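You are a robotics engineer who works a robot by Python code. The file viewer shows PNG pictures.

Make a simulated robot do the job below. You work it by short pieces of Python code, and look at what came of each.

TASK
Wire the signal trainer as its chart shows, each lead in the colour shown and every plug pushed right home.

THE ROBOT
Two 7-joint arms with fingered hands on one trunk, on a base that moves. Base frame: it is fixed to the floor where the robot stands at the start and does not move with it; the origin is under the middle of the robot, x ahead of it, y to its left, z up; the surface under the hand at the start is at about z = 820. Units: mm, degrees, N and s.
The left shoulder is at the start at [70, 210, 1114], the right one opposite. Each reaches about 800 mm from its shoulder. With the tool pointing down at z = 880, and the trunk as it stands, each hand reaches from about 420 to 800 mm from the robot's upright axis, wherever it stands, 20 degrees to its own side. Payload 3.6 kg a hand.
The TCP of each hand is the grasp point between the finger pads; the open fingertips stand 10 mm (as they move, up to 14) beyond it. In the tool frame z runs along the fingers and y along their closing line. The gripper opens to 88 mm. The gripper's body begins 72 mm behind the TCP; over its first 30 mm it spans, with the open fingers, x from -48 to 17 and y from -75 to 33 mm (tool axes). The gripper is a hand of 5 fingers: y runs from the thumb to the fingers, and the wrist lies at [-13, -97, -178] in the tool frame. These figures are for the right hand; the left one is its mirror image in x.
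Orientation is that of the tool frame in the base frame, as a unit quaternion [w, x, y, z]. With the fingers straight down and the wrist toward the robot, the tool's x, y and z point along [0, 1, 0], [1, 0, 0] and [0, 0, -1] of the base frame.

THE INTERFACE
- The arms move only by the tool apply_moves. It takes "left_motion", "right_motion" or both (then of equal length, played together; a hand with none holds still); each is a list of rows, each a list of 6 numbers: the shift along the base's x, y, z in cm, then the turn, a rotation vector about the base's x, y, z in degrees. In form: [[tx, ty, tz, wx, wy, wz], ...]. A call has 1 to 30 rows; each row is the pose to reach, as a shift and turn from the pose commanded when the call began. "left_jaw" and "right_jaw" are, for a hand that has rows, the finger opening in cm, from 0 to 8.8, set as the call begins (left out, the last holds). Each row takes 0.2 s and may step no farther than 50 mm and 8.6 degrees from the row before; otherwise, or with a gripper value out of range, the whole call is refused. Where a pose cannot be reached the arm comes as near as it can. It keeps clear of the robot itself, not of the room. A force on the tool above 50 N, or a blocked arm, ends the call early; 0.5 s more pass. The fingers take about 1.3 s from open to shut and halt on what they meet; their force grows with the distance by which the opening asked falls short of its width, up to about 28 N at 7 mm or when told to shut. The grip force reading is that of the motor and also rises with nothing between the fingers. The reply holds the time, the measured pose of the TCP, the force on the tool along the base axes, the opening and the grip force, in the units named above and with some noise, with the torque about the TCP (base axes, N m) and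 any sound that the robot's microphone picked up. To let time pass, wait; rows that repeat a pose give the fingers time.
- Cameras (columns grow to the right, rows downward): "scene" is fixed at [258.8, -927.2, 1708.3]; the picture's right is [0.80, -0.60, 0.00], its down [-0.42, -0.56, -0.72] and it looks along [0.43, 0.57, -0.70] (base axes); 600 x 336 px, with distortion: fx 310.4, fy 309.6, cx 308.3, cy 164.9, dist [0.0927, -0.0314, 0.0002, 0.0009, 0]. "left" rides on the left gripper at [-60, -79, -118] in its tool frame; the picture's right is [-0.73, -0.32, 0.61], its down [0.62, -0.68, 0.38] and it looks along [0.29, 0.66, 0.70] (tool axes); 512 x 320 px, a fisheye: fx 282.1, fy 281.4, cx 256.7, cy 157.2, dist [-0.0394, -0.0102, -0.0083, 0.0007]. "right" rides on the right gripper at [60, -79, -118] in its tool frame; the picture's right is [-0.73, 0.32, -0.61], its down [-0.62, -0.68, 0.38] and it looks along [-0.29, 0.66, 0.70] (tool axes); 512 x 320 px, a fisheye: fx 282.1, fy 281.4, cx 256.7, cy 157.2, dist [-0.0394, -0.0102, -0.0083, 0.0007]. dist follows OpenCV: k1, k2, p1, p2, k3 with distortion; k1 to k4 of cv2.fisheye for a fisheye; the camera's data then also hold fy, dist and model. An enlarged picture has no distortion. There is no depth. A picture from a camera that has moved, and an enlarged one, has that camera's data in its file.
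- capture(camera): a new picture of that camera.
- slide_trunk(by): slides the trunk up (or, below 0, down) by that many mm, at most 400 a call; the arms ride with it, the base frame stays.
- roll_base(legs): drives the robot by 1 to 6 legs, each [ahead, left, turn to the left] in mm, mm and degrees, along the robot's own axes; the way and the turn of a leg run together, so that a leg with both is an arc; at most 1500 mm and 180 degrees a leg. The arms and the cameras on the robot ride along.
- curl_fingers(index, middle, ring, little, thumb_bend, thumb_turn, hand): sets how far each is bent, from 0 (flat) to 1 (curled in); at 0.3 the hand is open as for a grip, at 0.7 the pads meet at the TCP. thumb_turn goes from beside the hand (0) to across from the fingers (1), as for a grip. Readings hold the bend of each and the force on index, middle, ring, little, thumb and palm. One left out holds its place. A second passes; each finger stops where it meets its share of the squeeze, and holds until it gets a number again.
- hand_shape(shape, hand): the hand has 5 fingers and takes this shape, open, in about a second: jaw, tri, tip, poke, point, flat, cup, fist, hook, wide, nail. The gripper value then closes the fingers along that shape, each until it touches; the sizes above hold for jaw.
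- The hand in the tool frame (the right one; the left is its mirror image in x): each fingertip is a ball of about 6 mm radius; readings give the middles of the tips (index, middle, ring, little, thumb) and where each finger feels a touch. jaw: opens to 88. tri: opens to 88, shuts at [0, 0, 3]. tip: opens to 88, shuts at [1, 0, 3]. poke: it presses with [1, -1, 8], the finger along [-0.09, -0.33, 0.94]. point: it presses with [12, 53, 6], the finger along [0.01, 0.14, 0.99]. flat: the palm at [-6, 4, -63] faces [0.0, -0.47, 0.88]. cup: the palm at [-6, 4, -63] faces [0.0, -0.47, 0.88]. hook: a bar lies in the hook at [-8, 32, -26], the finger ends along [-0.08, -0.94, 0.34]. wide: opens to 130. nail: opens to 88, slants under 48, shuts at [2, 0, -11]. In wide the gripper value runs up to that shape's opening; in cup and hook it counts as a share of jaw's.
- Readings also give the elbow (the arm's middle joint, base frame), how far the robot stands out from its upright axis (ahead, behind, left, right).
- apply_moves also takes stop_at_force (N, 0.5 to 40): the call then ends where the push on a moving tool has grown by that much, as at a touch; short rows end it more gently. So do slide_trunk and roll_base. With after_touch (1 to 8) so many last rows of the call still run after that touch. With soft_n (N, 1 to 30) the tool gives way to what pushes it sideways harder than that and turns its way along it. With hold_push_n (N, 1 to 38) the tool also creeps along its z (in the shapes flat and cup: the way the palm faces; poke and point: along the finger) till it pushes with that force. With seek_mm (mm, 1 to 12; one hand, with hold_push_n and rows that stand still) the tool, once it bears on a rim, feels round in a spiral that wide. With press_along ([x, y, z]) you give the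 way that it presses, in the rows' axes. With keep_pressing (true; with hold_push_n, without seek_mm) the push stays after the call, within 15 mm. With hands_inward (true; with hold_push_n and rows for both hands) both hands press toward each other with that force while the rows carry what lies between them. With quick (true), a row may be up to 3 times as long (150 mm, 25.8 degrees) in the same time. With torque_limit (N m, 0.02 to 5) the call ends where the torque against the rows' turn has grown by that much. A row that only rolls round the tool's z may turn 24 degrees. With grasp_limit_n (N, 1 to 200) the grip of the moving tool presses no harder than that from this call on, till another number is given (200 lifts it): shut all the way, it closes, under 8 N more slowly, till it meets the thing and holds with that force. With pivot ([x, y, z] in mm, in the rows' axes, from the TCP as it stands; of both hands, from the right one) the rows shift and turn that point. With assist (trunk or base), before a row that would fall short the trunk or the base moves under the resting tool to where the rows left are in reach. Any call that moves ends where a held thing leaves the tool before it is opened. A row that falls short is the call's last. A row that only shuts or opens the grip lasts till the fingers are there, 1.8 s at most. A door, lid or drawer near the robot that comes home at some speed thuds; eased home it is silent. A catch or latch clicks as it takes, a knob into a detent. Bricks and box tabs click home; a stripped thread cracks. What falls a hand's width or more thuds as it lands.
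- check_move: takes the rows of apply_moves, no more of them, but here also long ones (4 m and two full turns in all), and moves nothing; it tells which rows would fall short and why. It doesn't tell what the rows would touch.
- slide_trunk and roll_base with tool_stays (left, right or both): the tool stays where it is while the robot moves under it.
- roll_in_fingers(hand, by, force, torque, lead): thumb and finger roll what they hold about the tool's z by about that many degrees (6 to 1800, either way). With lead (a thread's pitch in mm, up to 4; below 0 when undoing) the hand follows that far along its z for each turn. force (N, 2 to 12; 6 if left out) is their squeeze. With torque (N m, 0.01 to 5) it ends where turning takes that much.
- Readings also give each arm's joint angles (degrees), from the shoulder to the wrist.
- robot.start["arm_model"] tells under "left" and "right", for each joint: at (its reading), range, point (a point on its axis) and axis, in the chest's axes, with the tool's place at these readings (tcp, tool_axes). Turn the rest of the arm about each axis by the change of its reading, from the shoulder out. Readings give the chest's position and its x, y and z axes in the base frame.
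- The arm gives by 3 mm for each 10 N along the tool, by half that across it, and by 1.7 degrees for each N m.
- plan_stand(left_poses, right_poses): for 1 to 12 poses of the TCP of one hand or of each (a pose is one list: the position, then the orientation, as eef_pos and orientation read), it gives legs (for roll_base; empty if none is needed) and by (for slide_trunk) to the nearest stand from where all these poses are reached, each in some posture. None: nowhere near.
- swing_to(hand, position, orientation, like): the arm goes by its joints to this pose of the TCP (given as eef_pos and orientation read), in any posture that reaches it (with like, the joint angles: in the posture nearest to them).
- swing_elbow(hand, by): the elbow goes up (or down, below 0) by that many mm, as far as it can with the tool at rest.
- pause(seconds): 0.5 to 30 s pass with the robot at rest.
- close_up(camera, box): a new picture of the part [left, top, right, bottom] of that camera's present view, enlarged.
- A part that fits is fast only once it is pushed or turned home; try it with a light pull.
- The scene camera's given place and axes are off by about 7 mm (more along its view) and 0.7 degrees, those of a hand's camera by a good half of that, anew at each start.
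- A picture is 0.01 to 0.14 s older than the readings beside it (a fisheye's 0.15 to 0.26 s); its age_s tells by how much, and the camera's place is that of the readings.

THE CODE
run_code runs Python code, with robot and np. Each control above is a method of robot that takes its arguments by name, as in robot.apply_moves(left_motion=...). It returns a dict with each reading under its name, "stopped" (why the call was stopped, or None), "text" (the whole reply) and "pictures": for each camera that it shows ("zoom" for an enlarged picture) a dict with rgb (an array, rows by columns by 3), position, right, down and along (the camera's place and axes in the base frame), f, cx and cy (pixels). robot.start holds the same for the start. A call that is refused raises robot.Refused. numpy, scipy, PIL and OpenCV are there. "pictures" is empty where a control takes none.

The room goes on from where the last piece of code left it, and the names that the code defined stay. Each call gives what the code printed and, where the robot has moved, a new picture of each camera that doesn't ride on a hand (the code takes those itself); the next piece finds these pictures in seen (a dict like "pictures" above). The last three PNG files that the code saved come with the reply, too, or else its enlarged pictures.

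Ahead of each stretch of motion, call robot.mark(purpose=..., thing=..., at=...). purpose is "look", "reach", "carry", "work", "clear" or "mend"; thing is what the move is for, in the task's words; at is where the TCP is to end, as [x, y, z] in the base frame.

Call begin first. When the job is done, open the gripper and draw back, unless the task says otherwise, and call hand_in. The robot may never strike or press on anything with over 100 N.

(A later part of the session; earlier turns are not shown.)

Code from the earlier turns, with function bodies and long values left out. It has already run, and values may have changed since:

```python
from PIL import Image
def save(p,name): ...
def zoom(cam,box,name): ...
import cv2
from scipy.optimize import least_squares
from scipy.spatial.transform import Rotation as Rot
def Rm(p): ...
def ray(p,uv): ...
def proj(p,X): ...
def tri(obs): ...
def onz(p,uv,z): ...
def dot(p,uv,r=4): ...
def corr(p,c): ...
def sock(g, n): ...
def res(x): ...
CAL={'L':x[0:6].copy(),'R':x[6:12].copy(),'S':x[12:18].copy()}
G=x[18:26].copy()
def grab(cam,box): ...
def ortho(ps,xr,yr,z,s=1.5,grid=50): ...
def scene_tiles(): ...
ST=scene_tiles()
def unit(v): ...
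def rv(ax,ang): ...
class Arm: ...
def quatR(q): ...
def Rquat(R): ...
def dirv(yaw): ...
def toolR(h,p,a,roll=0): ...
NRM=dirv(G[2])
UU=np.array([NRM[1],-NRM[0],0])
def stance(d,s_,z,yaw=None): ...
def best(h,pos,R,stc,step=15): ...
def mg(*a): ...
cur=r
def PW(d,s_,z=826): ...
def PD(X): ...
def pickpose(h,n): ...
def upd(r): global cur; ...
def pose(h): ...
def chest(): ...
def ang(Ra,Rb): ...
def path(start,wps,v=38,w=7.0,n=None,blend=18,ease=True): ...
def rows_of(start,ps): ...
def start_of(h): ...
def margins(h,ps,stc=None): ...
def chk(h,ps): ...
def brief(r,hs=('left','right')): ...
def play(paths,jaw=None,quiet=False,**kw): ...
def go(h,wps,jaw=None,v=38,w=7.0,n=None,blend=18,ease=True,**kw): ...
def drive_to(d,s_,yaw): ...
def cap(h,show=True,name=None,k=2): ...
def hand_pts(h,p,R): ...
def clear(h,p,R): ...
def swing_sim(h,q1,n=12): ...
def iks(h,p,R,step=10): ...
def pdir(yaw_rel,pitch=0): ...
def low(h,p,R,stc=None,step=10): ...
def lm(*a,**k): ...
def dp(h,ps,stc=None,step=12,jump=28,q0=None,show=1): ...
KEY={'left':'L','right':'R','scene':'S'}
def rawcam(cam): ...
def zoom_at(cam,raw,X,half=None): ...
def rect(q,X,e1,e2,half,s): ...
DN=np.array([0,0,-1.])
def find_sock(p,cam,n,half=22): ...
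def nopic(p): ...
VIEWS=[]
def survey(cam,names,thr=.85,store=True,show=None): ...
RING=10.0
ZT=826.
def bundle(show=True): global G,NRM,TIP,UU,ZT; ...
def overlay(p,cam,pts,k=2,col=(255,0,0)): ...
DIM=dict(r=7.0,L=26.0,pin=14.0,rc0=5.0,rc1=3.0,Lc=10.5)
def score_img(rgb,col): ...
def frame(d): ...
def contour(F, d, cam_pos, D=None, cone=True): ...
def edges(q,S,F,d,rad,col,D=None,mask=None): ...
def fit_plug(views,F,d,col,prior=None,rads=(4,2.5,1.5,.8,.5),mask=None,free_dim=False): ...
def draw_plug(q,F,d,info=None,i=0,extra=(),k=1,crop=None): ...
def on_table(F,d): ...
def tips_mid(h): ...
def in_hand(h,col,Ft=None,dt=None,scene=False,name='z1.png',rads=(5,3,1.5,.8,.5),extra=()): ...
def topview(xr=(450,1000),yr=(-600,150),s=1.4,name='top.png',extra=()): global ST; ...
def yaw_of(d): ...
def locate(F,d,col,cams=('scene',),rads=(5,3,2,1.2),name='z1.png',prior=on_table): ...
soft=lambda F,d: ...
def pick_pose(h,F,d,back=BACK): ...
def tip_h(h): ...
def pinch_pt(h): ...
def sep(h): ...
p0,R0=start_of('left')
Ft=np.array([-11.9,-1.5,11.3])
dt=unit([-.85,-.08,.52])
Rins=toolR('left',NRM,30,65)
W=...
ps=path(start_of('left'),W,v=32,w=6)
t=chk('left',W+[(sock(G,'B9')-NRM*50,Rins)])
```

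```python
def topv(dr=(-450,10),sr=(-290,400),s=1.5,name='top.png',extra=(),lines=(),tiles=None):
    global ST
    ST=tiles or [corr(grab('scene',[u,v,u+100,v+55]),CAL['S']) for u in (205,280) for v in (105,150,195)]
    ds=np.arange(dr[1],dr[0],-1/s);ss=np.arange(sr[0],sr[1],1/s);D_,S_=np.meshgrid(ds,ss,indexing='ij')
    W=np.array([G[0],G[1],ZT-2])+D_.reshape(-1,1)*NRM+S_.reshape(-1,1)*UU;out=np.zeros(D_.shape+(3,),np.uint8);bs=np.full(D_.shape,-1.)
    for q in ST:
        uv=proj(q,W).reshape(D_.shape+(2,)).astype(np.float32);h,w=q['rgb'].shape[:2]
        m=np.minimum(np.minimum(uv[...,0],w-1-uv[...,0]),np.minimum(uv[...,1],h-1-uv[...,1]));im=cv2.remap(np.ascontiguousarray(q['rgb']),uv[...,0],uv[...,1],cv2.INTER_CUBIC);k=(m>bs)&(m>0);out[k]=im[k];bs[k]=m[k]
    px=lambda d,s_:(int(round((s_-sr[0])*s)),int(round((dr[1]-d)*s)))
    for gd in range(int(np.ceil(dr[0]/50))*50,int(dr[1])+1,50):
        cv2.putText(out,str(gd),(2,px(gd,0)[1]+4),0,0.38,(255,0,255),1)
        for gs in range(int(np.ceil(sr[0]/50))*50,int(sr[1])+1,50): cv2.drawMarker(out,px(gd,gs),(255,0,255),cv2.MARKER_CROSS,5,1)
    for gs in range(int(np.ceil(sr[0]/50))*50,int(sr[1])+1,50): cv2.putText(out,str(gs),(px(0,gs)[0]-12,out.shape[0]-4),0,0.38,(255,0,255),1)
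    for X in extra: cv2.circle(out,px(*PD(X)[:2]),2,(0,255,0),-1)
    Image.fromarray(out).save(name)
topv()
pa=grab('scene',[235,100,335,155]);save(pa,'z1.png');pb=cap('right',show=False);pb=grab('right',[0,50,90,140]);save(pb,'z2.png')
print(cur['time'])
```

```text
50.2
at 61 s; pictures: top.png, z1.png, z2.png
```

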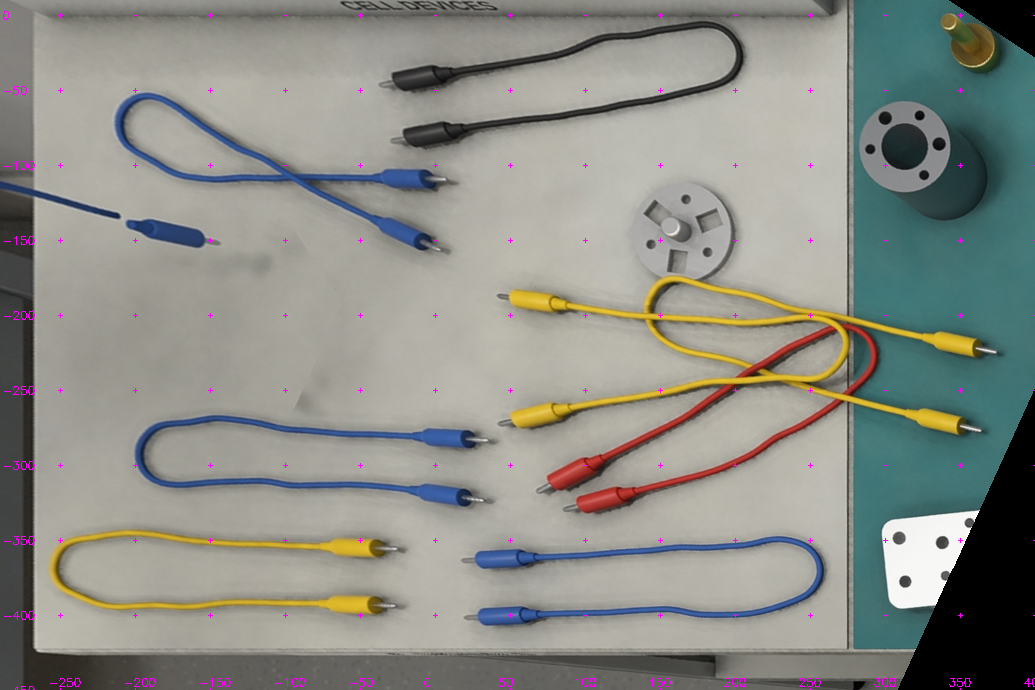

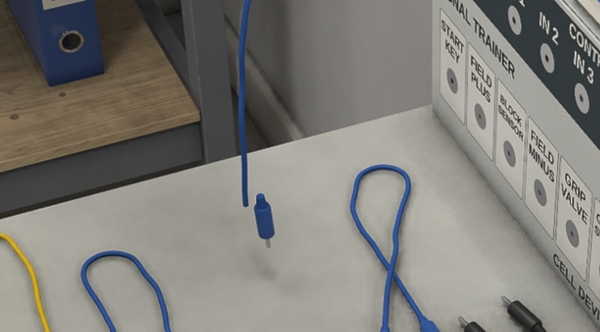

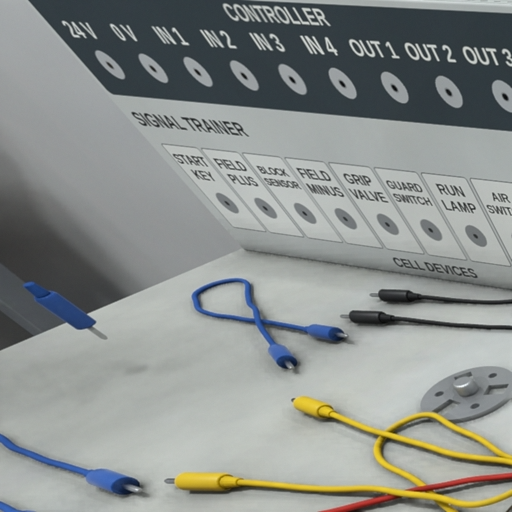

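```python
Ft,dt=in_hand('left','B',Ft,dt,rads=(3,1.5,.8,.5),name=None)
def align(a,b):
    cr=np.cross(a,b);n_=np.linalg.norm(cr);return np.eye(3) if n_<1e-9 else rv(cr/n_,np.arctan2(n_,a@b))
def ins_pose(h,S_,gap,roll,Ft,dt):
    R=toolR(h,NRM,30,roll);R=align(R@dt,NRM)@R;return S_-NRM*(gap+DIM['pin'])-R@Ft,R
p0,R0=start_of('left');ROLL=62
pre=ins_pose('left',sock(G,'B9'),12,ROLL,Ft,dt)
W=[(PW(-203,-82,1265),R0),(PW(-195,15,1160),toolR('left',pdir(-45,40),30,28)),(PW(-110,120,1025),toolR('left',pdir(-20,18),30,50)),(pre[0]-NRM*22+[0,0,12]-UU*8,pre[1]),pre]
ps=path((p0,R0),W,v=28,w=6);print(len(ps),[clear('left',*p) for p in ps[-5:]])
t=chk('left',ps);print(t[:100])
if t.startswith('every'):
    r=play({'left':ps});print(cur['left_finger forces'])
    pl=cap('left');topv()
```

```text
F_tool [-13.65   0.38   8.9 ] d_tool [-0.95 -0.02  0.3 ] tilt 17.7 back 13.9 axis-pinch [0.24 2.91 0.99] {'n': [19], 'inl': 16, 'med': 0.52} sd [0.41 0.55 0.27 0.88 1.13]
22 [(93, 69), (71, 51), (51, 35), (39, 19), (34, 11)]
every row is in reach
left fingertips at the last pose, as now bent (base frame): [[831.0, -398.0, 8
t 71.9 stopped=None
 left pos [828.9, -398.4, 876.5] F [0.3, -0.6, 0.1] M [-0.01, -0.05, 0.02] w 1.6 grip 2.7 q [39.6, 17.6, -36.4, 63.1, 49.8, -68.1, 127.9]
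 >left_touch: [[-0.9, 4.5, 3.7], -, -, -, [-0.7, -7.0, 2.7]]
 >left joints allow a turn about the tool's z of: [140.0, -40.0]
[4.6, 0.0, 0.0, 0.0, 4.5, 0.0]
at 72 s; pictures: scene, left.png, top.png
```

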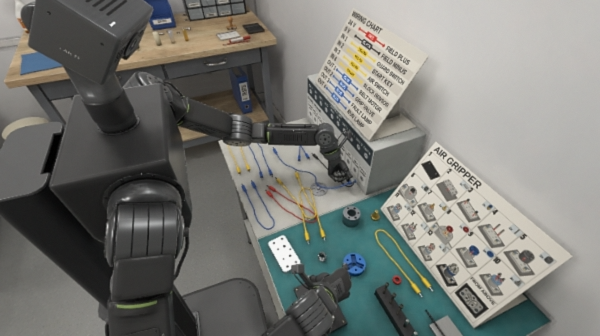

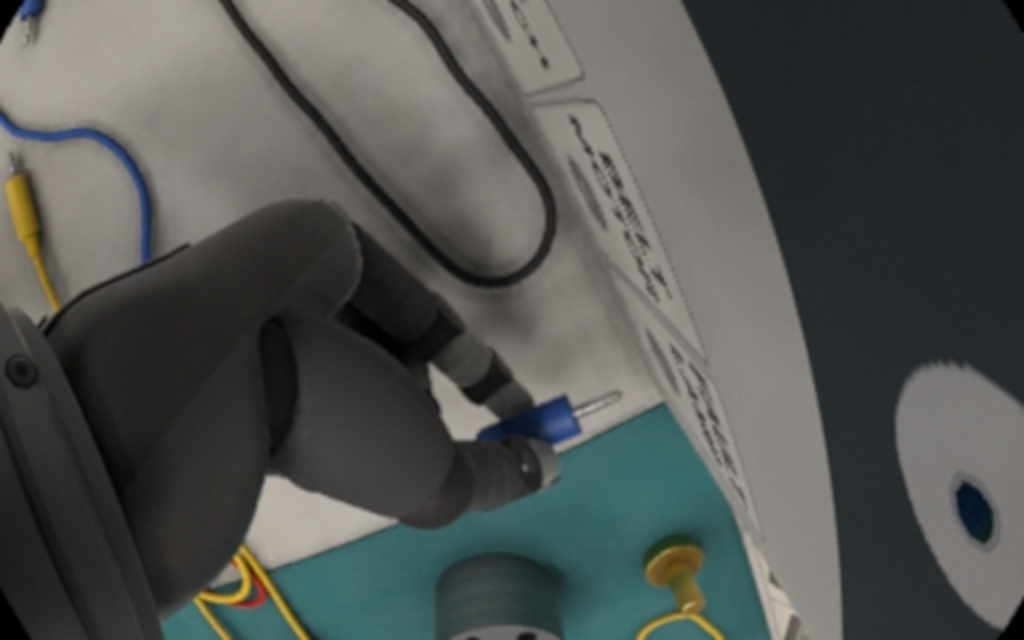

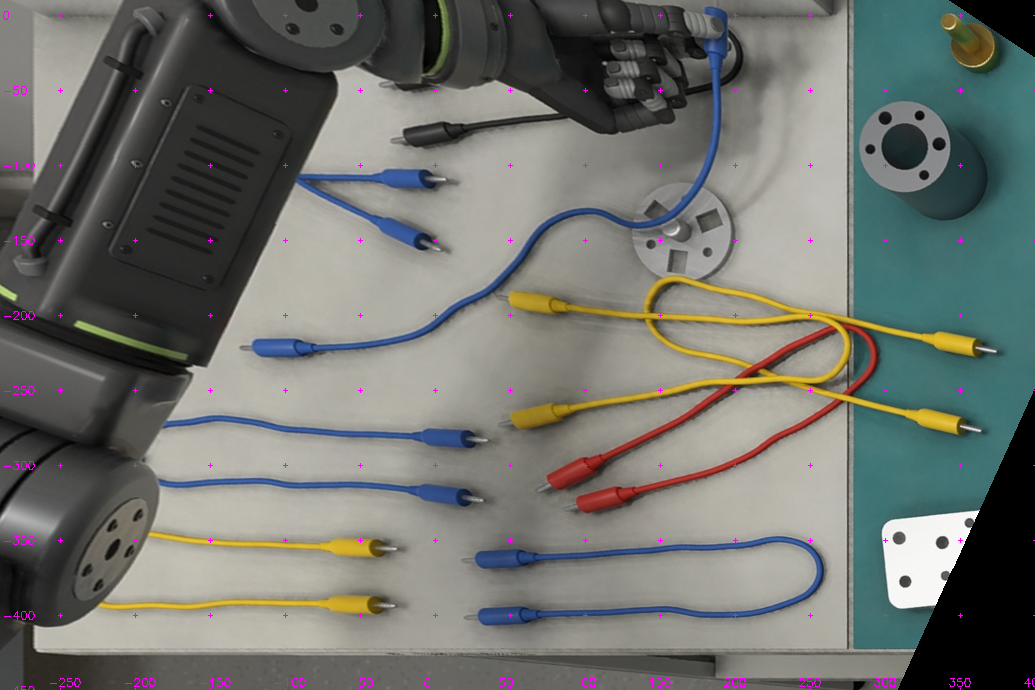

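```python
def register(cam,raw,names,thr=.85,store=False):
    obs=[];txt=[]
    for n in names:
        p=zoom_at(cam,raw,sock(G,n))
        if p is None: continue
        uv,sc,off,im=find_sock(p,cam,n,16);txt.append('%s %.2f(%.1f,%.1f)'%(n,sc,*off))
        if sc>thr: obs.append((nopic(p),n,uv))
    c0=CAL[KEY[cam]];sg=np.array([.3]*3+[.03]*3) if cam=='scene' else np.array([.9]*3+[.15]*3)
    def f(e): return np.concatenate([e/sg]+[(proj(corr(p,c0+e),sock(G,n))[0]-uv)/(.5 if cam=='scene' else 1.) for p,n,uv in obs])
    e=least_squares(f,np.zeros(6),loss='soft_l1').x if obs else np.zeros(6)
    if store and obs: VIEWS.append(dict(cam=cam,obs=obs))
    return c0+e,' '.join(txt)+' e=%s'%e
def near(n):
    i=int(n[1]);return [r_+str(j) for r_ in 'BT' for j in range(max(0,i-2),min(10,i+3))]
def measure(h,n,col,Ft,dt,cams=None,name='z1.png',rads=(4,2.5,1.5,1.),verbose=False,store=False):
    pt,Rt=pose(h);F,d=pt+Rt@Ft,Rt@dt;S_=sock(G,n);vs=[];used=[]
    for c_ in cams or (h,'scene'):
        raw=rawcam(c_);p=zoom_at(c_,raw,F+d*4,1.1 if c_==h else None)
        if p is None: continue
        cc,txt=register(c_,raw,near(n),store=store and c_!='scene');vs.append(corr(p,cc));used.append(c_)
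        if verbose: print(c_,txt)
    m,yv=tips_mid(h);sg=1 if h=='right' else -1
    def prior(F,d):
        Fl,dl=Rt.T@(F-pt),Rt.T@d;c=Fl+dl*((m-Fl)@dl);return np.r_[(c-m)/3.,dl@yv/.1]
    F,d,info=fit_plug(vs,F,d,col,prior,rads=rads)
    Fl,dl=Rt.T@(F-pt),Rt.T@d;tip=F+d*DIM['pin'];c=Fl+dl*((m-Fl)@dl)
    print('tip-socket (n,right,up)',PD(tip)-PD(S_),'dir err (right,up) %.1f %.1f'%(np.degrees(d@UU),np.degrees(d[2])),'face %.1f'%PD(F)[0],'tilt %.1f back %.1f'%(np.degrees(np.arctan2(dl[2],sg*dl[0])),(Fl-m)@dl),'off',c-m,{k:info[k] for k in('n','inl','med')},'sd',np.sqrt(np.diag(info['cov'])))
    if name: Image.fromarray(np.hstack([draw_plug(q,F+0,d,info,k=int(np.clip(round(5.5/(q['f']/np.linalg.norm(F-q['position']))),1,4)),crop=340,extra=[S_]) for q in vs])).save(name)
    return Fl,dl
Ft,dt=measure('left','B9','B',Ft,dt,('left','scene','right'),verbose=True)
```

```text
left B7 0.02(-4.0,3.8) B8 0.00(-1.8,4.0) B9 0.03(4.0,3.4) T8 0.68(-4.0,-0.4) e=[0. 0. 0. 0. 0. 0.]
scene B7 0.98(0.2,0.0) B8 0.96(0.3,0.0) B9 0.97(0.2,0.0) T7 0.69(0.6,0.4) T8 0.97(0.2,-0.1) T9 0.97(0.1,-0.2) e=[-0.02 -0.01  0.01  0.   -0.    0.  ]
right B7 0.18(4.0,-4.0) B8 0.40(0.3,-1.8) B9 0.98(0.2,0.3) T7 0.98(-0.2,0.1) T8 0.98(0.0,0.1) T9 0.98(0.1,0.0) e=[-0.14 -0.1   0.17  0.   -0.01  0.02]
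tip-socket (n,right,up) [-11.34   1.79   1.05] dir err (right,up) 2.0 1.7 face -25.0 tilt 18.8 back 12.9 off [0.   1.39 0.31] {'n': [22, 41, 39], 'inl': 67, 'med': 0.97} sd [0.03 0.07 0.09 0.11 0.08]
at 72 s; pictures: z1.png
```

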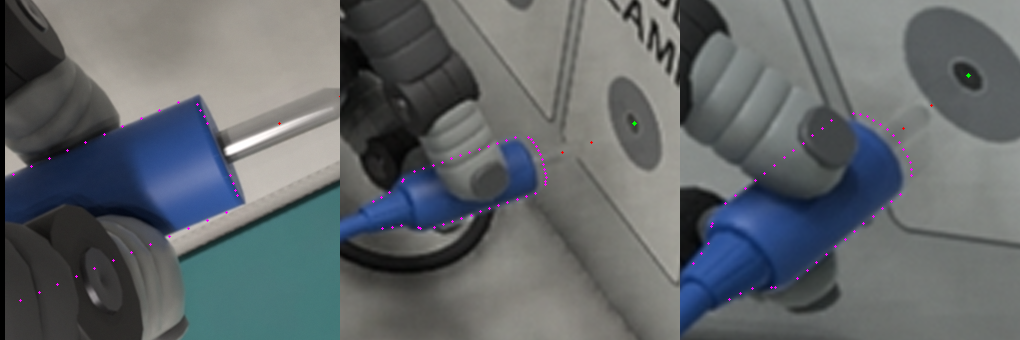

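```python
def find_sock(p,cam,n,half=None,rng=4.5):
    q=corr(p,CAL[KEY[cam]]);X=sock(G,n);a=np.radians(np.arange(0,360,10));bd=proj(q,X+12.3*(np.cos(a)[:,None]*UU+np.sin(a)[:,None]*DN))
    g=p['rgb'].astype(np.float32).mean(2);H,W_=g.shape;sc=q['f']/((X-q['position'])@q['along']);m=int(rng*sc)+2
    u0,v0=np.floor(bd.min(0)).astype(int);u1,v1=np.ceil(bd.max(0)).astype(int);c0=proj(q,X)[0]
    if u0<0 or v0<0 or u1>=W_ or v1>=H: return c0,0,np.zeros(2),np.zeros((9,9,3),np.uint8)
    k=3;uu,vv=np.meshgrid(u0+(np.arange((u1-u0+1)*k)-1)/k,v0+(np.arange((v1-v0+1)*k)-1)/k)
    dd=np.stack([(uu-q['cx'])/q['f'],(vv-q['cy'])/q['f'],np.ones_like(uu)],-1)@Rm(q).T;o=np.array(q['position']);Pn=o+dd*(((X-o)@NRM)/(dd@NRM))[...,None];rr=np.linalg.norm(Pn-X,axis=-1)
    t=np.where(rr<2.2,.1,np.where(rr<RING,.7,.22)) if n[0]=='T' else np.where(rr<2.2,.15,np.where(rr<RING,.45,.78))
    sz=(u1-u0+1,v1-v0+1);t=cv2.GaussianBlur(cv2.resize(t.astype(np.float32),sz,interpolation=cv2.INTER_AREA),(0,0),.8);mk=(cv2.resize((rr<12.3).astype(np.float32),sz,interpolation=cv2.INTER_AREA)>.5).astype(np.float32)
    gp=cv2.copyMakeBorder(g,m,m,m,m,cv2.BORDER_REPLICATE)[v0:v1+2*m+1,u0:u1+2*m+1]
    M=np.nan_to_num(cv2.matchTemplate(gp,t,cv2.TM_CCOEFF_NORMED,mask=mk),nan=0,posinf=0,neginf=0);M[M>1.001]=0;_,s_,_,(i,j)=cv2.minMaxLoc(M);dl=np.zeros(2)
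    if 0<i<M.shape[1]-1 and 0<j<M.shape[0]-1:
        w=M[j-1:j+2,i-1:i+2];gr=np.array([w[1,2]-w[1,0],w[2,1]-w[0,1]])/2;hx=(w[2,2]+w[0,0]-w[0,2]-w[2,0])/4;Hs=np.array([[w[1,2]+w[1,0]-2*w[1,1],hx],[hx,w[2,1]+w[0,1]-2*w[1,1]]])
        dl=np.clip(-np.linalg.lstsq(Hs,gr,rcond=None)[0],-1,1)
    else: s_=0
    off=np.array([i-m,j-m])+dl
    return c0+off,s_,off/sc,p['rgb'][v0:v1+1,u0:u1+1]
raw=rawcam('left');print(register('left',raw,['B7','B8','B9','T8'],thr=.8,store=True)[1])
bundle()
_=measure('left','B9','B',Ft,dt,('scene','right'),name=None)
Ft,dt=measure('left','B9','B',Ft,dt,('left','scene','right'),verbose=True)
```

```text
B7 0.00(0.0,0.0) B8 0.82(2.6,-1.0) B9 0.72(2.5,-1.4) T8 0.00(0.0,0.0) e=[-2.46  0.87  0.25 -0.04 -0.06 -0.01]
[[ 1.51 -1.99  3.46 -0.   -0.42 -0.26]
 [-1.    3.   -0.49 -0.38  0.46  0.03]
 [-3.66 -2.49 -5.13 -0.35 -0.64 -1.04]] 
G [ 910.23 -188.33  -10.84   49.84  990.09  875.26  825.87] rms 0.77 
sd [0.81 0.67 0.71 0.08 0.16 0.1 ] [1.47 1.06 0.98 0.1  0.08 0.08] [0.95 0.66 0.09 0.08 0.75 0.8  1.05]
tip-socket (n,right,up) [-13.65   1.84   1.39] dir err (right,up) 1.6 1.7 face -27.3 tilt 18.4 back 11.2 off [0.04 0.88 0.32] {'n': [41, 40], 'inl': 80, 'med': 0.3} sd [0.2  0.2  0.2  0.27 0.32]
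left B7 0.00(0.0,0.0) B8 0.88(1.7,-0.6) B9 0.79(1.3,-1.1) T8 0.00(0.0,0.0) e=[-1.58  0.47  0.19 -0.03 -0.05 -0.01]
scene B7 0.96(0.0,0.1) B8 0.94(0.1,0.3) B9 0.96(-0.1,0.2) T7 0.62(0.1,0.7) T8 0.96(-0.1,0.1) T9 0.95(-0.1,-0.0) e=[ 0.02 -0.01  0.    0.01  0.    0.  ]
right B7 0.00(5.6,-5.6) B8 0.00(-5.4,4.9) B9 0.98(0.1,0.5) T7 0.97(-0.3,0.2) T8 0.97(-0.1,0.2) T9 0.97(-0.2,0.1) e=[-0.1  -0.16  0.26  0.01 -0.    0.03]
tip-socket (n,right,up) [-14.02   1.77   0.31] dir err (right,up) 2.7 0.7 face -27.7 tilt 19.8 back 10.8 off [-0.04  1.71  0.18] {'n': [22, 41, 40], 'inl': 82, 'med': 1.14} sd [0.03 0.07 0.1  0.11 0.08]
at 72 s; pictures: z1.png
```

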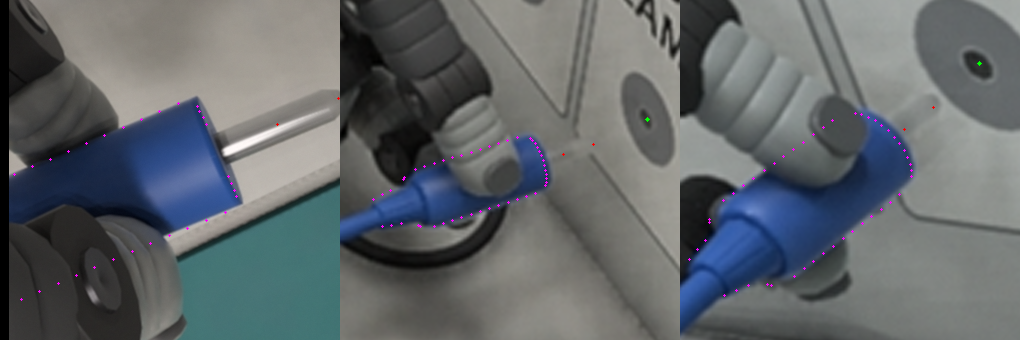

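```python
VIEWS.pop();bundle(False)
Ft,dt=measure('left','B9','B',Ft,dt,('scene','right'),name=None)
def plug_now(h): pt,Rt=pose(h);return pt+Rt@Ft,Rt@dt
def aim(h,n,gap,extra_tilt=0,turn=True):
    # commanded pose that brings the measured pin tip onto the socket's axis, gap mm before the panel
    F,d=plug_now(h);tip=F+d*DIM['pin'];pt,Rt=pose(h);pc,Rc_=start_of(h);sg=1 if h=='right' else -1
    Q=rv(Rt[:,1],np.radians(extra_tilt)*sg)@(align(d,NRM) if turn else np.eye(3))
    new=sock(G,n)-NRM*gap+Q@(pt-tip);return pc+(new-pt),Q@Rc_
tg=aim('left','B9',2.5,2);print(PD(tg[0]+tg[1]@[-60,-79,-118]),PD(pose('left')[0]+pose('left')[1]@[-60,-79,-118]))
a_=aim('left','B9',2.5,-2);print(PD(a_[0]+a_[1]@[-60,-79,-118]))
```

```text
tip-socket (n,right,up) [-13.67   1.96   1.48] dir err (right,up) 1.7 1.8 face -27.4 tilt 18.4 back 11.4 off [0.18 0.56 0.66] {'n': [41, 40], 'inl': 80, 'med': 0.32} sd [0.2  0.2  0.2  0.27 0.32]
[ -10.81  140.67 1007.38] [ -17.39  142.84 1007.19]
[  -1.41  140.29 1007.29]
at 72 s; pictures: 377_zoom.png, 378_zoom.png, 379_zoom.png
```

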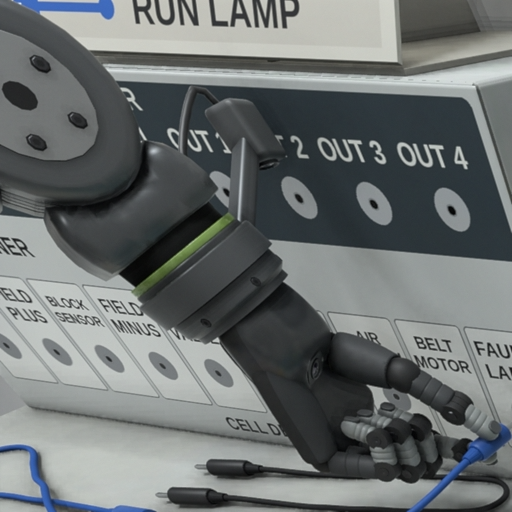

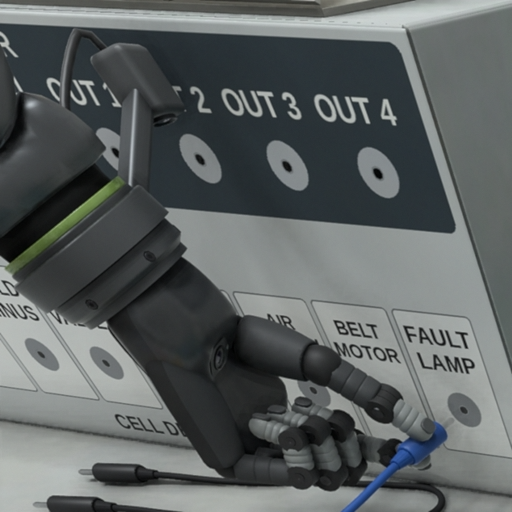

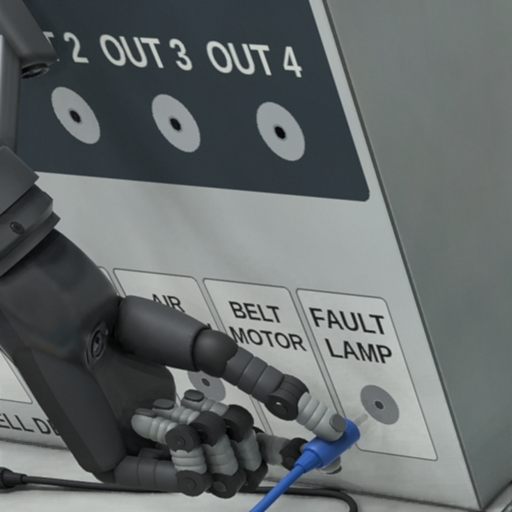

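```python
robot.mark(purpose='work',thing='blue plug into FAULT LAMP',at=(sock(G,'B9')-NRM*14).round(0).tolist())
tg=aim('left','B9',2.5,7)
r=go('left',[tg],n=3)
Ft,dt=measure('left','B9','B',Ft,dt,('scene','right'),rads=(3,2,1.2));print(PD(pose('left')[0]+pose('left')[1]@[-60,-79,-118]))
```

```text
t 73.3 stopped=None
 left pos [840.5, -404.5, 874.1] F [-0.8, -0.7, 0.1] M [-0.02, -0.02, 0.01] w 2.3 grip 2.7 q [38.6, 16.2, -35.9, 63.7, 44.0, -65.0, 136.9]
 >left_touch: [[-0.4, 4.1, 3.5], -, -, -, [-0.4, -6.7, 2.3]]
 >left joints allow a turn about the tool's z of: [140.0, -40.0]
tip-socket (n,right,up) [-2.76 -2.77 -0.94] dir err (right,up) -11.3 -2.2 face -16.2 tilt 16.3 back 10.2 off [-0.7   0.47 -2.48] {'n': [39, 35], 'inl': 61, 'med': 1.03} sd [0.29 0.24 0.26 0.3  0.29]
[ -18.89  144.25 1005.08]
at 73 s; pictures: scene, z1.png
```

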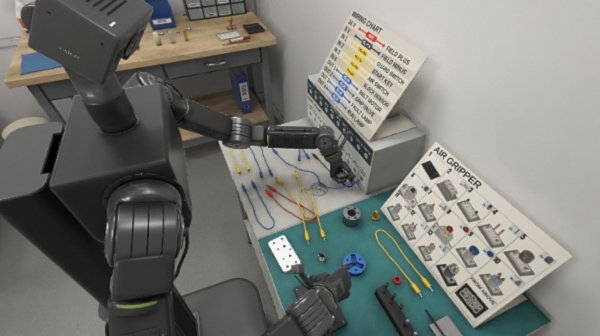

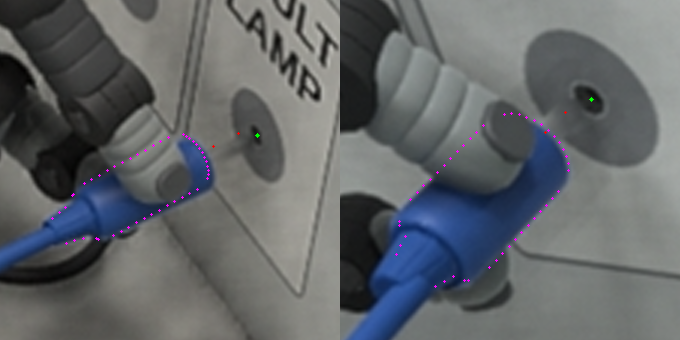

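```python
def finger_mask(h,yi=10.5,yt=-13.):
    pt,Rt=pose(h);sg=1 if h=='right' else -1
    segs=[([0,yi,3.5],[2,yi+7,-12],7.3),([2,yi+7,-12],[6,yi+17,-32],8.5),([0,yt,3],[0,yt-5,-15],8.3),([0,yt-5,-15],[2,yt-10,-40],10.5),([2,yt-10,-40],[4,-30,-70],17),([-8,8,-24],[-33,4,-38],8)]
    C=[];Rr=[]
    for a,b,r_ in segs:
        for t in np.linspace(0,1,7): C.append(pt+Rt@((np.array(a)*(1-t)+np.array(b)*t)*[sg,1,1]));Rr.append(r_)
    C=np.array(C);Rr=np.array(Rr)
    def mask(q,X):
        o=np.array(q['position']);v=X-o;L=np.linalg.norm(v,axis=1);v=v/L[:,None];t=(C-o)@v.T;dist=np.sqrt(np.maximum(((C-o)**2).sum(1)[:,None]-t**2,0))
        return ~((dist<Rr[:,None])&(t<L[None]+1.)).any(0)
    return mask
def measure(h,n,col,Ft,dt,cams=None,name='z1.png',rads=(4,2.5,1.5,1.),verbose=False,store=False,held=True):
    pt,Rt=pose(h);F0,d0=pt+Rt@Ft,Rt@dt;S_=sock(G,n);vs=[]
    for c_ in cams or (h,'scene'):
        raw=rawcam(c_);p=zoom_at(c_,raw,F0+d0*4,1.1 if c_==h else None)
        if p is None: continue
        cc,txt=register(c_,raw,near(n),thr=.8,store=store and c_!='scene');vs.append(corr(p,cc))
        if verbose: print(c_,txt)
    m,yv=tips_mid(h);m=np.array([-.3 if h=='left' else .3,-1.3,3.5]);sg=1 if h=='right' else -1
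    def prior(F,d):
        Fl,dl=Rt.T@(F-pt),Rt.T@d;c=Fl+dl*((m-Fl)@dl);return np.r_[(c-m)/2.,dl[1]/.08,(dl-dt)/.12]
    F,d,info=fit_plug(vs,F0,d0,col,prior,rads=rads,mask=finger_mask(h))
    Fl,dl=Rt.T@(F-pt),Rt.T@d;tip=F+d*DIM['pin'];c=Fl+dl*((m-Fl)@dl)
    print('tip-socket (n,right,up)',PD(tip)-PD(S_),'dir err (right,up) %.1f %.1f'%(np.degrees(d@UU),np.degrees(d[2])),'face %.1f'%PD(F)[0],'tilt %.1f back %.1f'%(np.degrees(np.arctan2(dl[2],sg*dl[0])),(Fl-m)@dl),'off',c-m,{k:info[k] for k in('n','inl','med')},'sd',np.sqrt(np.diag(info['cov']))[:3])
    ims=np.hstack([draw_plug(q,F+0,d,info,k=int(np.clip(round(6.5/(q['f']/np.linalg.norm(F-q['position']))),1,5)),crop=340,extra=[S_]) for q in vs])
    Image.fromarray(ims if name else ims[:4,:4]).save(name or 'z0.png')
    return Fl,dl
a=np.radians(18.4);dt=unit([-np.cos(a),-.03,np.sin(a)]);Ft=np.array([-.3,-1.3,3.7])+dt*11.4
Ft,dt=measure('left','B9','B',Ft,dt,('scene','right'))
```

```text
tip-socket (n,right,up) [-3.66  1.86  2.75] dir err (right,up) -4.9 3.0 face -17.3 tilt 19.7 back 9.1 off [-0.36 -2.69 -1.63] {'n': [22, 26], 'inl': 46, 'med': 0.61} sd [0.61 0.78 0.66]
at 73 s; pictures: z1.png
```

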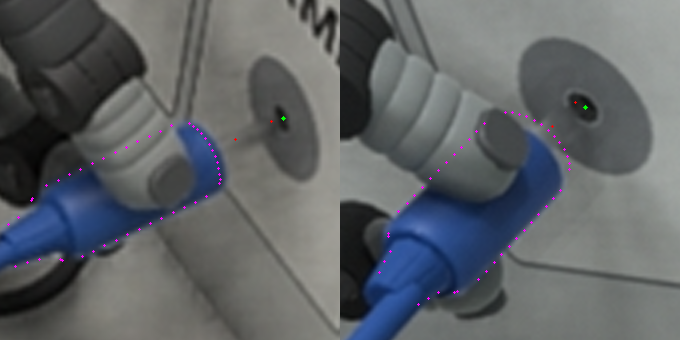

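```python
def sock_obs(cam,raw,names,thr):
    obs=[];txt=[]
    for n in names:
        p=zoom_at(cam,raw,sock(G,n))
        if p is None: continue
        uv,sc,off,im=find_sock(p,cam,n)
        if sc>thr: obs.append((nopic(p),n,uv,sc));txt.append('%s %.2f(%.1f,%.1f)'%(n,sc,*off))
    return obs,' '.join(txt)
def finger_mask(h,k=1.,yi=10.5,yt=-13.):
    pt,Rt=pose(h);sg=1 if h=='right' else -1
    segs=[([0,yi,3.5],[2,yi+7,-12],6.3),([2,yi+7,-12],[6,yi+17,-32],7.5),([0,yt,3],[0,yt-5,-15],7.3),([0,yt-5,-15],[2,yt-10,-40],9.5),([2,yt-10,-40],[4,-30,-70],16),([-8,8,-24],[-33,4,-38],7)]
    C=[];Rr=[]
    for a,b,r_ in segs:
        for t in np.linspace(0,1,7): C.append(pt+Rt@((np.array(a)*(1-t)+np.array(b)*t-[1.2,0,0])*[sg,1,1]));Rr.append(r_*k)
    C=np.array(C);Rr=np.array(Rr)
    def mask(q,X,shift=0):
        o=np.array(q['position']);v=X-o;L=np.linalg.norm(v,axis=1);v=v/L[:,None];t=(C+shift-o)@v.T;dist=np.sqrt(np.maximum(((C+shift-o)**2).sum(1)[:,None]-t**2,0))
        return ~((dist<Rr[:,None])&(t<L[None])).any(0)
    return mask
LAST={}
def measure(h,n,col,Ft,dt,cams=None,name='z1.png',rads=(3,2,1.3,.9),verbose=False,held=True,socks=None):
    pt,Rt=pose(h);S_=sock(G,n);cams=list(cams or (h,'scene'));F,d=pt+Rt@Ft,Rt@dt;sg=1 if h=='right' else -1
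    Z=[];OB=[];CN=[];SG=[]
    for c_ in cams:
        raw=rawcam(c_);p=zoom_at(c_,raw,F+d*4,1.1 if c_==h else None)
        if p is None: continue
        ob,txt=sock_obs(c_,raw,socks or near(n),.75 if c_==h else .88)
        if verbose: print(c_,txt)
        Z.append(p);OB.append(ob);CN.append(c_);SG.append(np.array([.3]*3+[.03]*3) if c_=='scene' else np.array([1.5]*3+[.15]*3))
    Ss=[score_img(p['rgb'],col) for p in Z];K=len(Z);e=np.zeros((K,6));mk=finger_mask(h);m=np.array([sg*.3,-1.3,3.5]);ih=CN.index(h) if h in CN else None
    Mh=Rm(Z[ih]) if ih is not None else None;Zn=[nopic(p) for p in Z]
    def shift(e): return Mh@e[ih,:3] if ih is not None else np.zeros(3)
    def rs(e): return np.concatenate([(e/np.array(SG)).ravel()]+[(proj(corr(p,CAL[KEY[c_]]+e[i]),sock(G,nn))[0]-uv)/((.5 if c_=='scene' else 1.)*(1 if sc>.9 else 2.5)) for i,c_ in enumerate(CN) for p,nn,uv,sc in OB[i]])
    e=least_squares(lambda x:rs(x.reshape(K,6)),e.ravel(),loss='soft_l1').x.reshape(K,6);F=F+shift(e)
    for it,rad in enumerate(rads):
        vs=[corr(p,CAL[KEY[c_]]+e[i]) for i,(p,c_) in enumerate(zip(Z,CN))];sh=shift(e)
        E=[edges(q,S,F,d,rad,col,None,(lambda q,X:mk(q,X,sh)) if held else None) for q,S in zip(vs,Ss)];M=frame(d)
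        def un(x): return F+x[:3],Rot.from_rotvec(M@[0,x[3],x[4]]/20).as_matrix()@M,e+x[5:].reshape(K,6)
        def f(x,rob=True):
            F2,M2,e2=un(x);r=[]
            for i,(pts,ed,nn,kind) in enumerate(E):
                if not len(pts): continue
                q=corr(Zn[i],CAL[KEY[CN[i]]]+e2[i]);rr=((proj(q,F2+pts@M2.T)-ed)*nn).sum(1)/np.where(kind>=2,1.5,.7)/(1.6 if CN[i]==h else 1)
                cs=max(1.2,rad*q['f']/np.linalg.norm(F-q['position'])*.3);r.append(np.sign(rr)*cs*np.sqrt(np.log1p((rr/cs)**2)) if rob else rr)
            if rob:
                t=rs(e2);r+=[np.sign(t)*np.sqrt(2*(np.sqrt(1+t*t)-1)),x[:5]/10]
                if held: Fl,dl=Rt.T@(F2-pt-shift(e2)),Rt.T@M2[:,0];c=Fl+dl*((m-Fl)@dl);r.append(np.r_[(c-m)/2.,dl[1]/.08])
            return np.concatenate(r) if r else np.zeros(1)
        s=least_squares(f,np.zeros(5+6*K),max_nfev=12);rr=f(s.x,False);F,M2,e=un(s.x);d=M2[:,0]
    vs=[corr(p,CAL[KEY[c_]]+e[i]) for i,(p,c_) in enumerate(zip(Z,CN))];cov=np.linalg.inv(s.jac.T@s.jac)[:3,:3]
    Fl,dl=Rt.T@(F-pt-shift(e)),Rt.T@d;tip=F+d*DIM['pin'];c=Fl+dl*((m-Fl)@dl);B_=np.array([NRM,UU,-DN])
    LAST.update(F=F,d=d,shift=shift(e),err=PD(tip)-PD(S_),sd=np.sqrt(np.diag(B_@cov@B_.T)),med=np.median(abs(rr)),n=[len(a[0]) for a in E],views=vs,OB=dict(zip(CN,OB)))
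    print('tip-socket (n,right,up)',LAST['err'],'sd',LAST['sd'],'dir (right,up) %.1f %.1f'%(np.degrees(d@UU),np.degrees(d[2])),'face %.1f'%PD(F)[0],'tilt %.1f back %.1f'%(np.degrees(np.arctan2(dl[2],sg*dl[0])),(Fl-m)@dl),'off',c-m,'shift',B_@shift(e),LAST['n'],'med %.2f'%LAST['med'])
    ims=np.hstack([draw_plug(q,F+0,d,None,k=int(np.clip(round(6.5/(q['f']/np.linalg.norm(F-q['position']))),1,5)),crop=340,extra=[S_],off=5) for q in vs])
    Image.fromarray(ims if name else ims[:4,:4]).save(name or 'z0.png')
    return Fl,dl
def draw_plug(q,F,d,info=None,i=0,extra=(),k=1,crop=None,off=-5):
    im=cv2.resize(q['rgb'],None,fx=k,fy=k,interpolation=cv2.INTER_CUBIC) if k!=1 else q['rgb'].copy();M=frame(d)
    def mk(uv,c,r=1): cv2.circle(im,tuple(int(round(a)) for a in (np.array(uv)+.5)*k-.5),r,c,-1)
    for uv in proj(q,F+contour(F,d,np.array(q['position']),info['D'] if info else None)[0]@M.T): mk(uv,(255,0,255))
    for l in (7,DIM['pin']): mk(proj(q,F+d*l)[0],(255,0,0))
    for X in extra: mk(proj(q,X)[0],(0,255,0),1)
    if crop:
        c_=((proj(q,F+d*off)[0]+.5)*k).astype(int);h=crop//2;im=cv2.copyMakeBorder(im,h,h,h,h,cv2.BORDER_CONSTANT);c_=np.clip(c_,0,[im.shape[1]-crop,im.shape[0]-crop]);im=im[c_[1]:c_[1]+crop,c_[0]:c_[0]+crop]
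    return im
a=np.radians(18.4);dt=unit([-np.cos(a),-.03,np.sin(a)]);Ft=np.array([-.3,-.5,3.9])+dt*12.6
Ft,dt=measure('left','B9','B',Ft,dt,('left','scene','right'),verbose=True)
```

```text
left B8 0.85(2.6,-1.0)
scene B7 0.96(0.1,0.1) B8 0.94(0.2,0.2) B9 0.92(-0.1,0.1) T8 0.97(0.1,0.1) T9 0.96(0.0,-0.0)
right B9 0.90(0.2,0.5) T7 0.97(-0.1,0.5) T8 0.98(0.0,0.4) T9 0.97(0.0,0.3)
tip-socket (n,right,up) [-1.68 -0.18 -0.03] sd [0.22 0.24 0.33] dir (right,up) -4.9 2.5 face -15.3 tilt 19.9 back 13.7 off [-0.32  1.83 -0.51] shift [-2.73 -0.43  1.73] [22, 36, 33] med 0.37
at 73 s; pictures: z1.png
```

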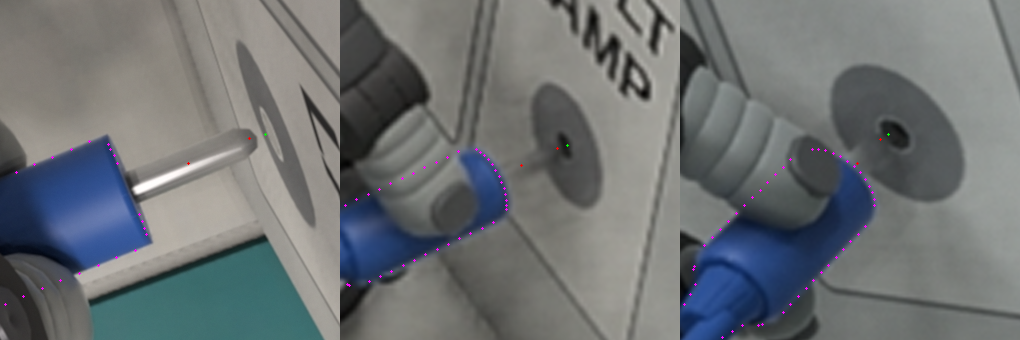

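```python
def entry_rows(h,n,depths,blend,extra_tilt=0):
    # move the pinch point so that the tip follows the socket's axis; blend[i]: share of the straightening done
    F,d=LAST['F'],LAST['d'];pt,Rt=pose(h);pt=pt+LAST['shift'];pc,Rc_=start_of(h);sg=1 if h=='right' else -1;S_=sock(G,n)
    m=pt+Rt@[0,-1.3,3.5];L=(F-m)@d+DIM['pin'];Pn=F+d*DIM['pin']-d*L;out=[]
    for x,b in zip(depths,blend):
        db=unit(d*(1-b)+NRM*b);Q=rv(Rt[:,1],np.radians(extra_tilt*b)*sg)
        new=S_+NRM*x-db*L+Q@(pt-Pn);out.append((pc+new-pt,Q@Rc_))
    return out
ps=entry_rows('left','B9',[0,1.5,3,4.5,6,7.5,9],[0,0,.15,.45,.75,1,1],6)
r=play({'left':ps},stop_at_force=3.5);print(cur['left_finger forces'],np.array(cur['left_contact_force'])@np.array([NRM,UU,-DN]).T)
def guess(h,n,depth):
    pt,Rt=pose(h);return Rt.T@(sock(G,n)+NRM*(depth-DIM['pin'])-pt-LAST['shift']),Rt.T@NRM
Ft,dt=measure('left','B9','B',Ft,dt,('left','scene','right'),rads=(4,3,2,1.3,.9))
```

```text
resync left 1.7 0.3
t 75.4 stopped=stopped in row 7 (left hand): the force on the tool changed by as much as was asked; the commanded pose now lies on the row's line, as far along as the tool got
 left pos [846.9, -402.0, 876.4] F [-3.1, -0.6, -0.1] M [0.03, 0.0, -0.02] w 2.1 grip 4.6 q [37.7, 16.7, -37.2, 66.1, 39.4, -62.1, 144.5]
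 >left_touch: [[-0.7, 4.5, 3.5], -, -, -, [-1.3, -7.9, 3.3]]
 >left joints allow a turn about the tool's z of: [90.0, -50.0]
 >stopped in row 7 (left hand): the force on the tool changed by as much as was asked; the commanded pose now lies on the row's line, as far along as the tool got
[6.3, 0.1, 0.1, 0.0, 6.2, 0.0] [-2.93  1.18 -0.1 ]
tip-socket (n,right,up) [ 4.21 -0.24  0.23] sd [0.15 0.17 0.23] dir (right,up) -0.5 -1.9 face -9.5 tilt 31.9 back 12.5 off [0.66 0.11 1.07] shift [-1.88 -1.19  1.01] [25, 38, 36] med 0.28
at 75 s; pictures: scene, z1.png
```

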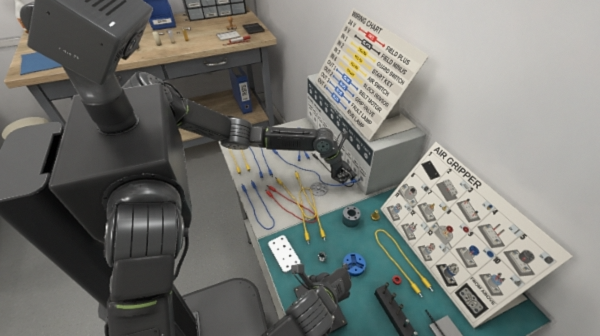

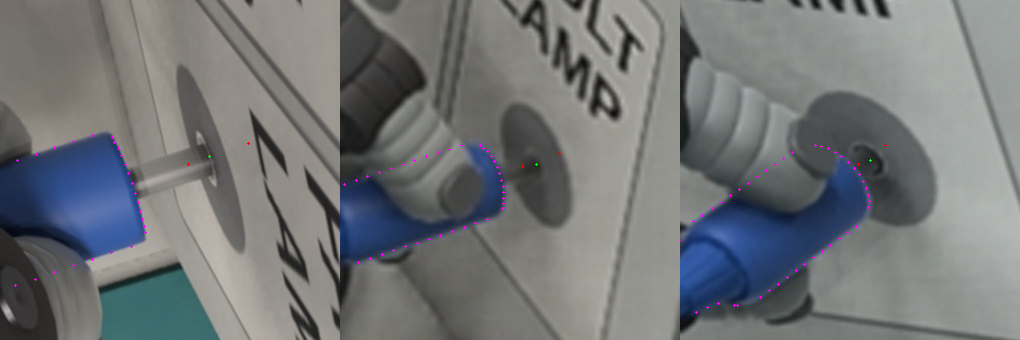

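```python
def Fp(h,key='_contact_force'): return (np.array(cur[h+key])@np.array([NRM,UU,-DN]).T).round(1)
p0,R0=start_of('left')
r=play({'left':[(p0+NRM*x,R0) for x in (0,0,0,1.5,3,4.5,6,7.5,9,10.5,12,12,12)]},jaw={'left':0},grasp_limit_n=9,stop_at_force=10)
print(cur['left_finger forces'],Fp('left'),(pose('left')[0]-p0)@NRM)
Ft,dt=measure('left','B9','B',Ft,dt,('left','scene','right'),rads=(5,3,2,1.3,.9))
```

```text
resync left 7.6 0.0
t 78.1 stopped=stopped in row 11 (left hand): the force on the tool changed by as much as was asked; the commanded pose now lies on the row's line, as far along as the tool got
 left pos [853.8, -398.5, 876.2] F [-1.6, 3.6, 2.3] M [0.01, 0.04, -0.02] w 2.4 grip 5.2 q [38.8, 16.2, -36.8, 63.8, 40.1, -61.7, 143.0]
 >left joints allow a turn about the tool's z of: [90.0, -50.0]
 >stopped in row 11 (left hand): the force on the tool changed by as much as was asked; the commanded pose now lies on the row's line, as far along as the tool got
[0.0, 0.0, 0.1, 0.0, 0.0, 0.0] [-2.3 -3.2  2.3] 6.112632092776629
tip-socket (n,right,up) [ 2.77  5.65 -4.33] sd [0.23 0.32 0.35] dir (right,up) 5.8 -12.0 face -10.6 tilt 42.3 back 6.1 off [ 5.25 -3.05  6.1 ] shift [-1.4  -0.23  0.16] [8, 20, 17] med 0.94
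at 78 s; pictures: scene, z1.png
```

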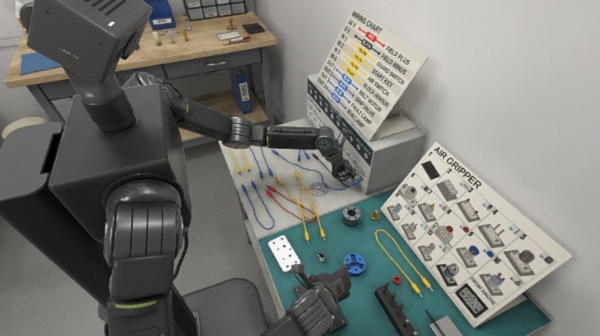

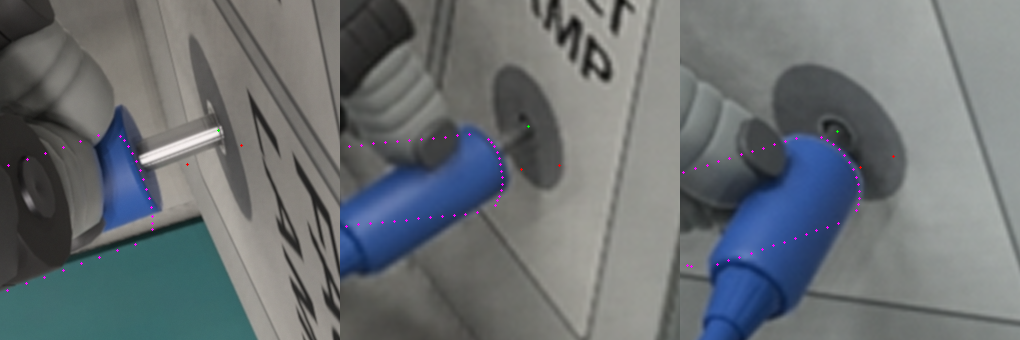

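```python
print(cur['text'][:1500])
S_=sock(G,'B9')
ims=[]
for c_ in ('left','scene','right'):
    raw=rawcam(c_);p=zoom_at(c_,raw,S_-NRM*22,1.2 if c_=='left' else None);q=corr(p,CAL[KEY[c_]]);k={'left':1,'scene':4,'right':2.5}[c_]
    im=cv2.resize(p['rgb'],None,fx=k,fy=k,interpolation=cv2.INTER_CUBIC);c0=(proj(q,S_-NRM*22)[0]*k).astype(int);im=cv2.copyMakeBorder(im,250,250,250,250,cv2.BORDER_CONSTANT);ims.append(im[c0[1]:c0[1]+500,c0[0]:c0[0]+500])
Image.fromarray(np.hstack(ims)).save('z1.png')
```

```text
time: 78.1
left_eef_pos: [853.8, -398.5, 876.2]
left_orientation: [0.167, -0.089, 0.841, -0.508]
left_contact_force: [-1.6, 3.6, 2.3]
left_moment: [0.01, 0.04, -0.02]
left_width: 2.4
left_finger_force: 5.2
left_shape: tip
left_bend: [0.71, 1.0, 1.0, 1.0, 0.68, 1.0]
left_finger forces: [0.0, 0.0, 0.1, 0.0, 0.0, 0.0]
left_fingertips: [[-2.3, 2.2, 1.4], [6.4, -1.9, -49.5], [20.4, -4.4, -54.1], [30.6, -3.5, -58.1], [2.5, -5.7, 0.4]]
left_joint angles: [38.8, 16.2, -36.8, 63.8, 40.1, -61.7, 143.0]
left_elbow: [534.1, -133.3, 1062.4]
right_eef_pos: [514.4, -656.1, 967.5]
right_orientation: [-0.209, 0.747, 0.57, 0.271]
right_contact_force: [0.2, 0.4, 0.1]
right_moment: [0.0, 0.04, -0.02]
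right_width: 88.2
right_finger_force: 0.0
right_shape: tip
right_bend: [0.31, 0.93, 0.95, 0.96, 0.3, 0.97]
right_finger forces: [0.0, 0.0, 0.0, 0.1, 0.0, 0.0]
right_fingertips: [[0.0, 49.2, 2.1], [-8.6, -3.4, -38.9], [-21.0, -5.6, -46.5], [-30.4, -7.4, -52.1], [-0.4, -49.9, 1.2]]
right_joint angles: [-21.5, 39.6, 11.3, 126.0, 66.4, -56.2, 24.0]
right_elbow: [98.9, -729.2, 1052.3]
left joints allow a turn about the tool's z of: [90.0, -50.0]
trunk travel left (down, up): [-816.0, 124.0]
robot x, y, heading: [192.7, -329.8, -15.2]
stands out: [664.0, 267.0, 354.0, 483.0]
chest position: [197.3, -331.4, 1279.2]
chest axes: [[0.9649, -0.2627, -0.0011], [0.2627, 0.9649, 0.0002], [0.001, -0.0005, 1.0]]
stopped in row 11 (left hand): the force on the tool changed by as much as was asked; the commanded pose
at 78 s; pictures: z1.png
```

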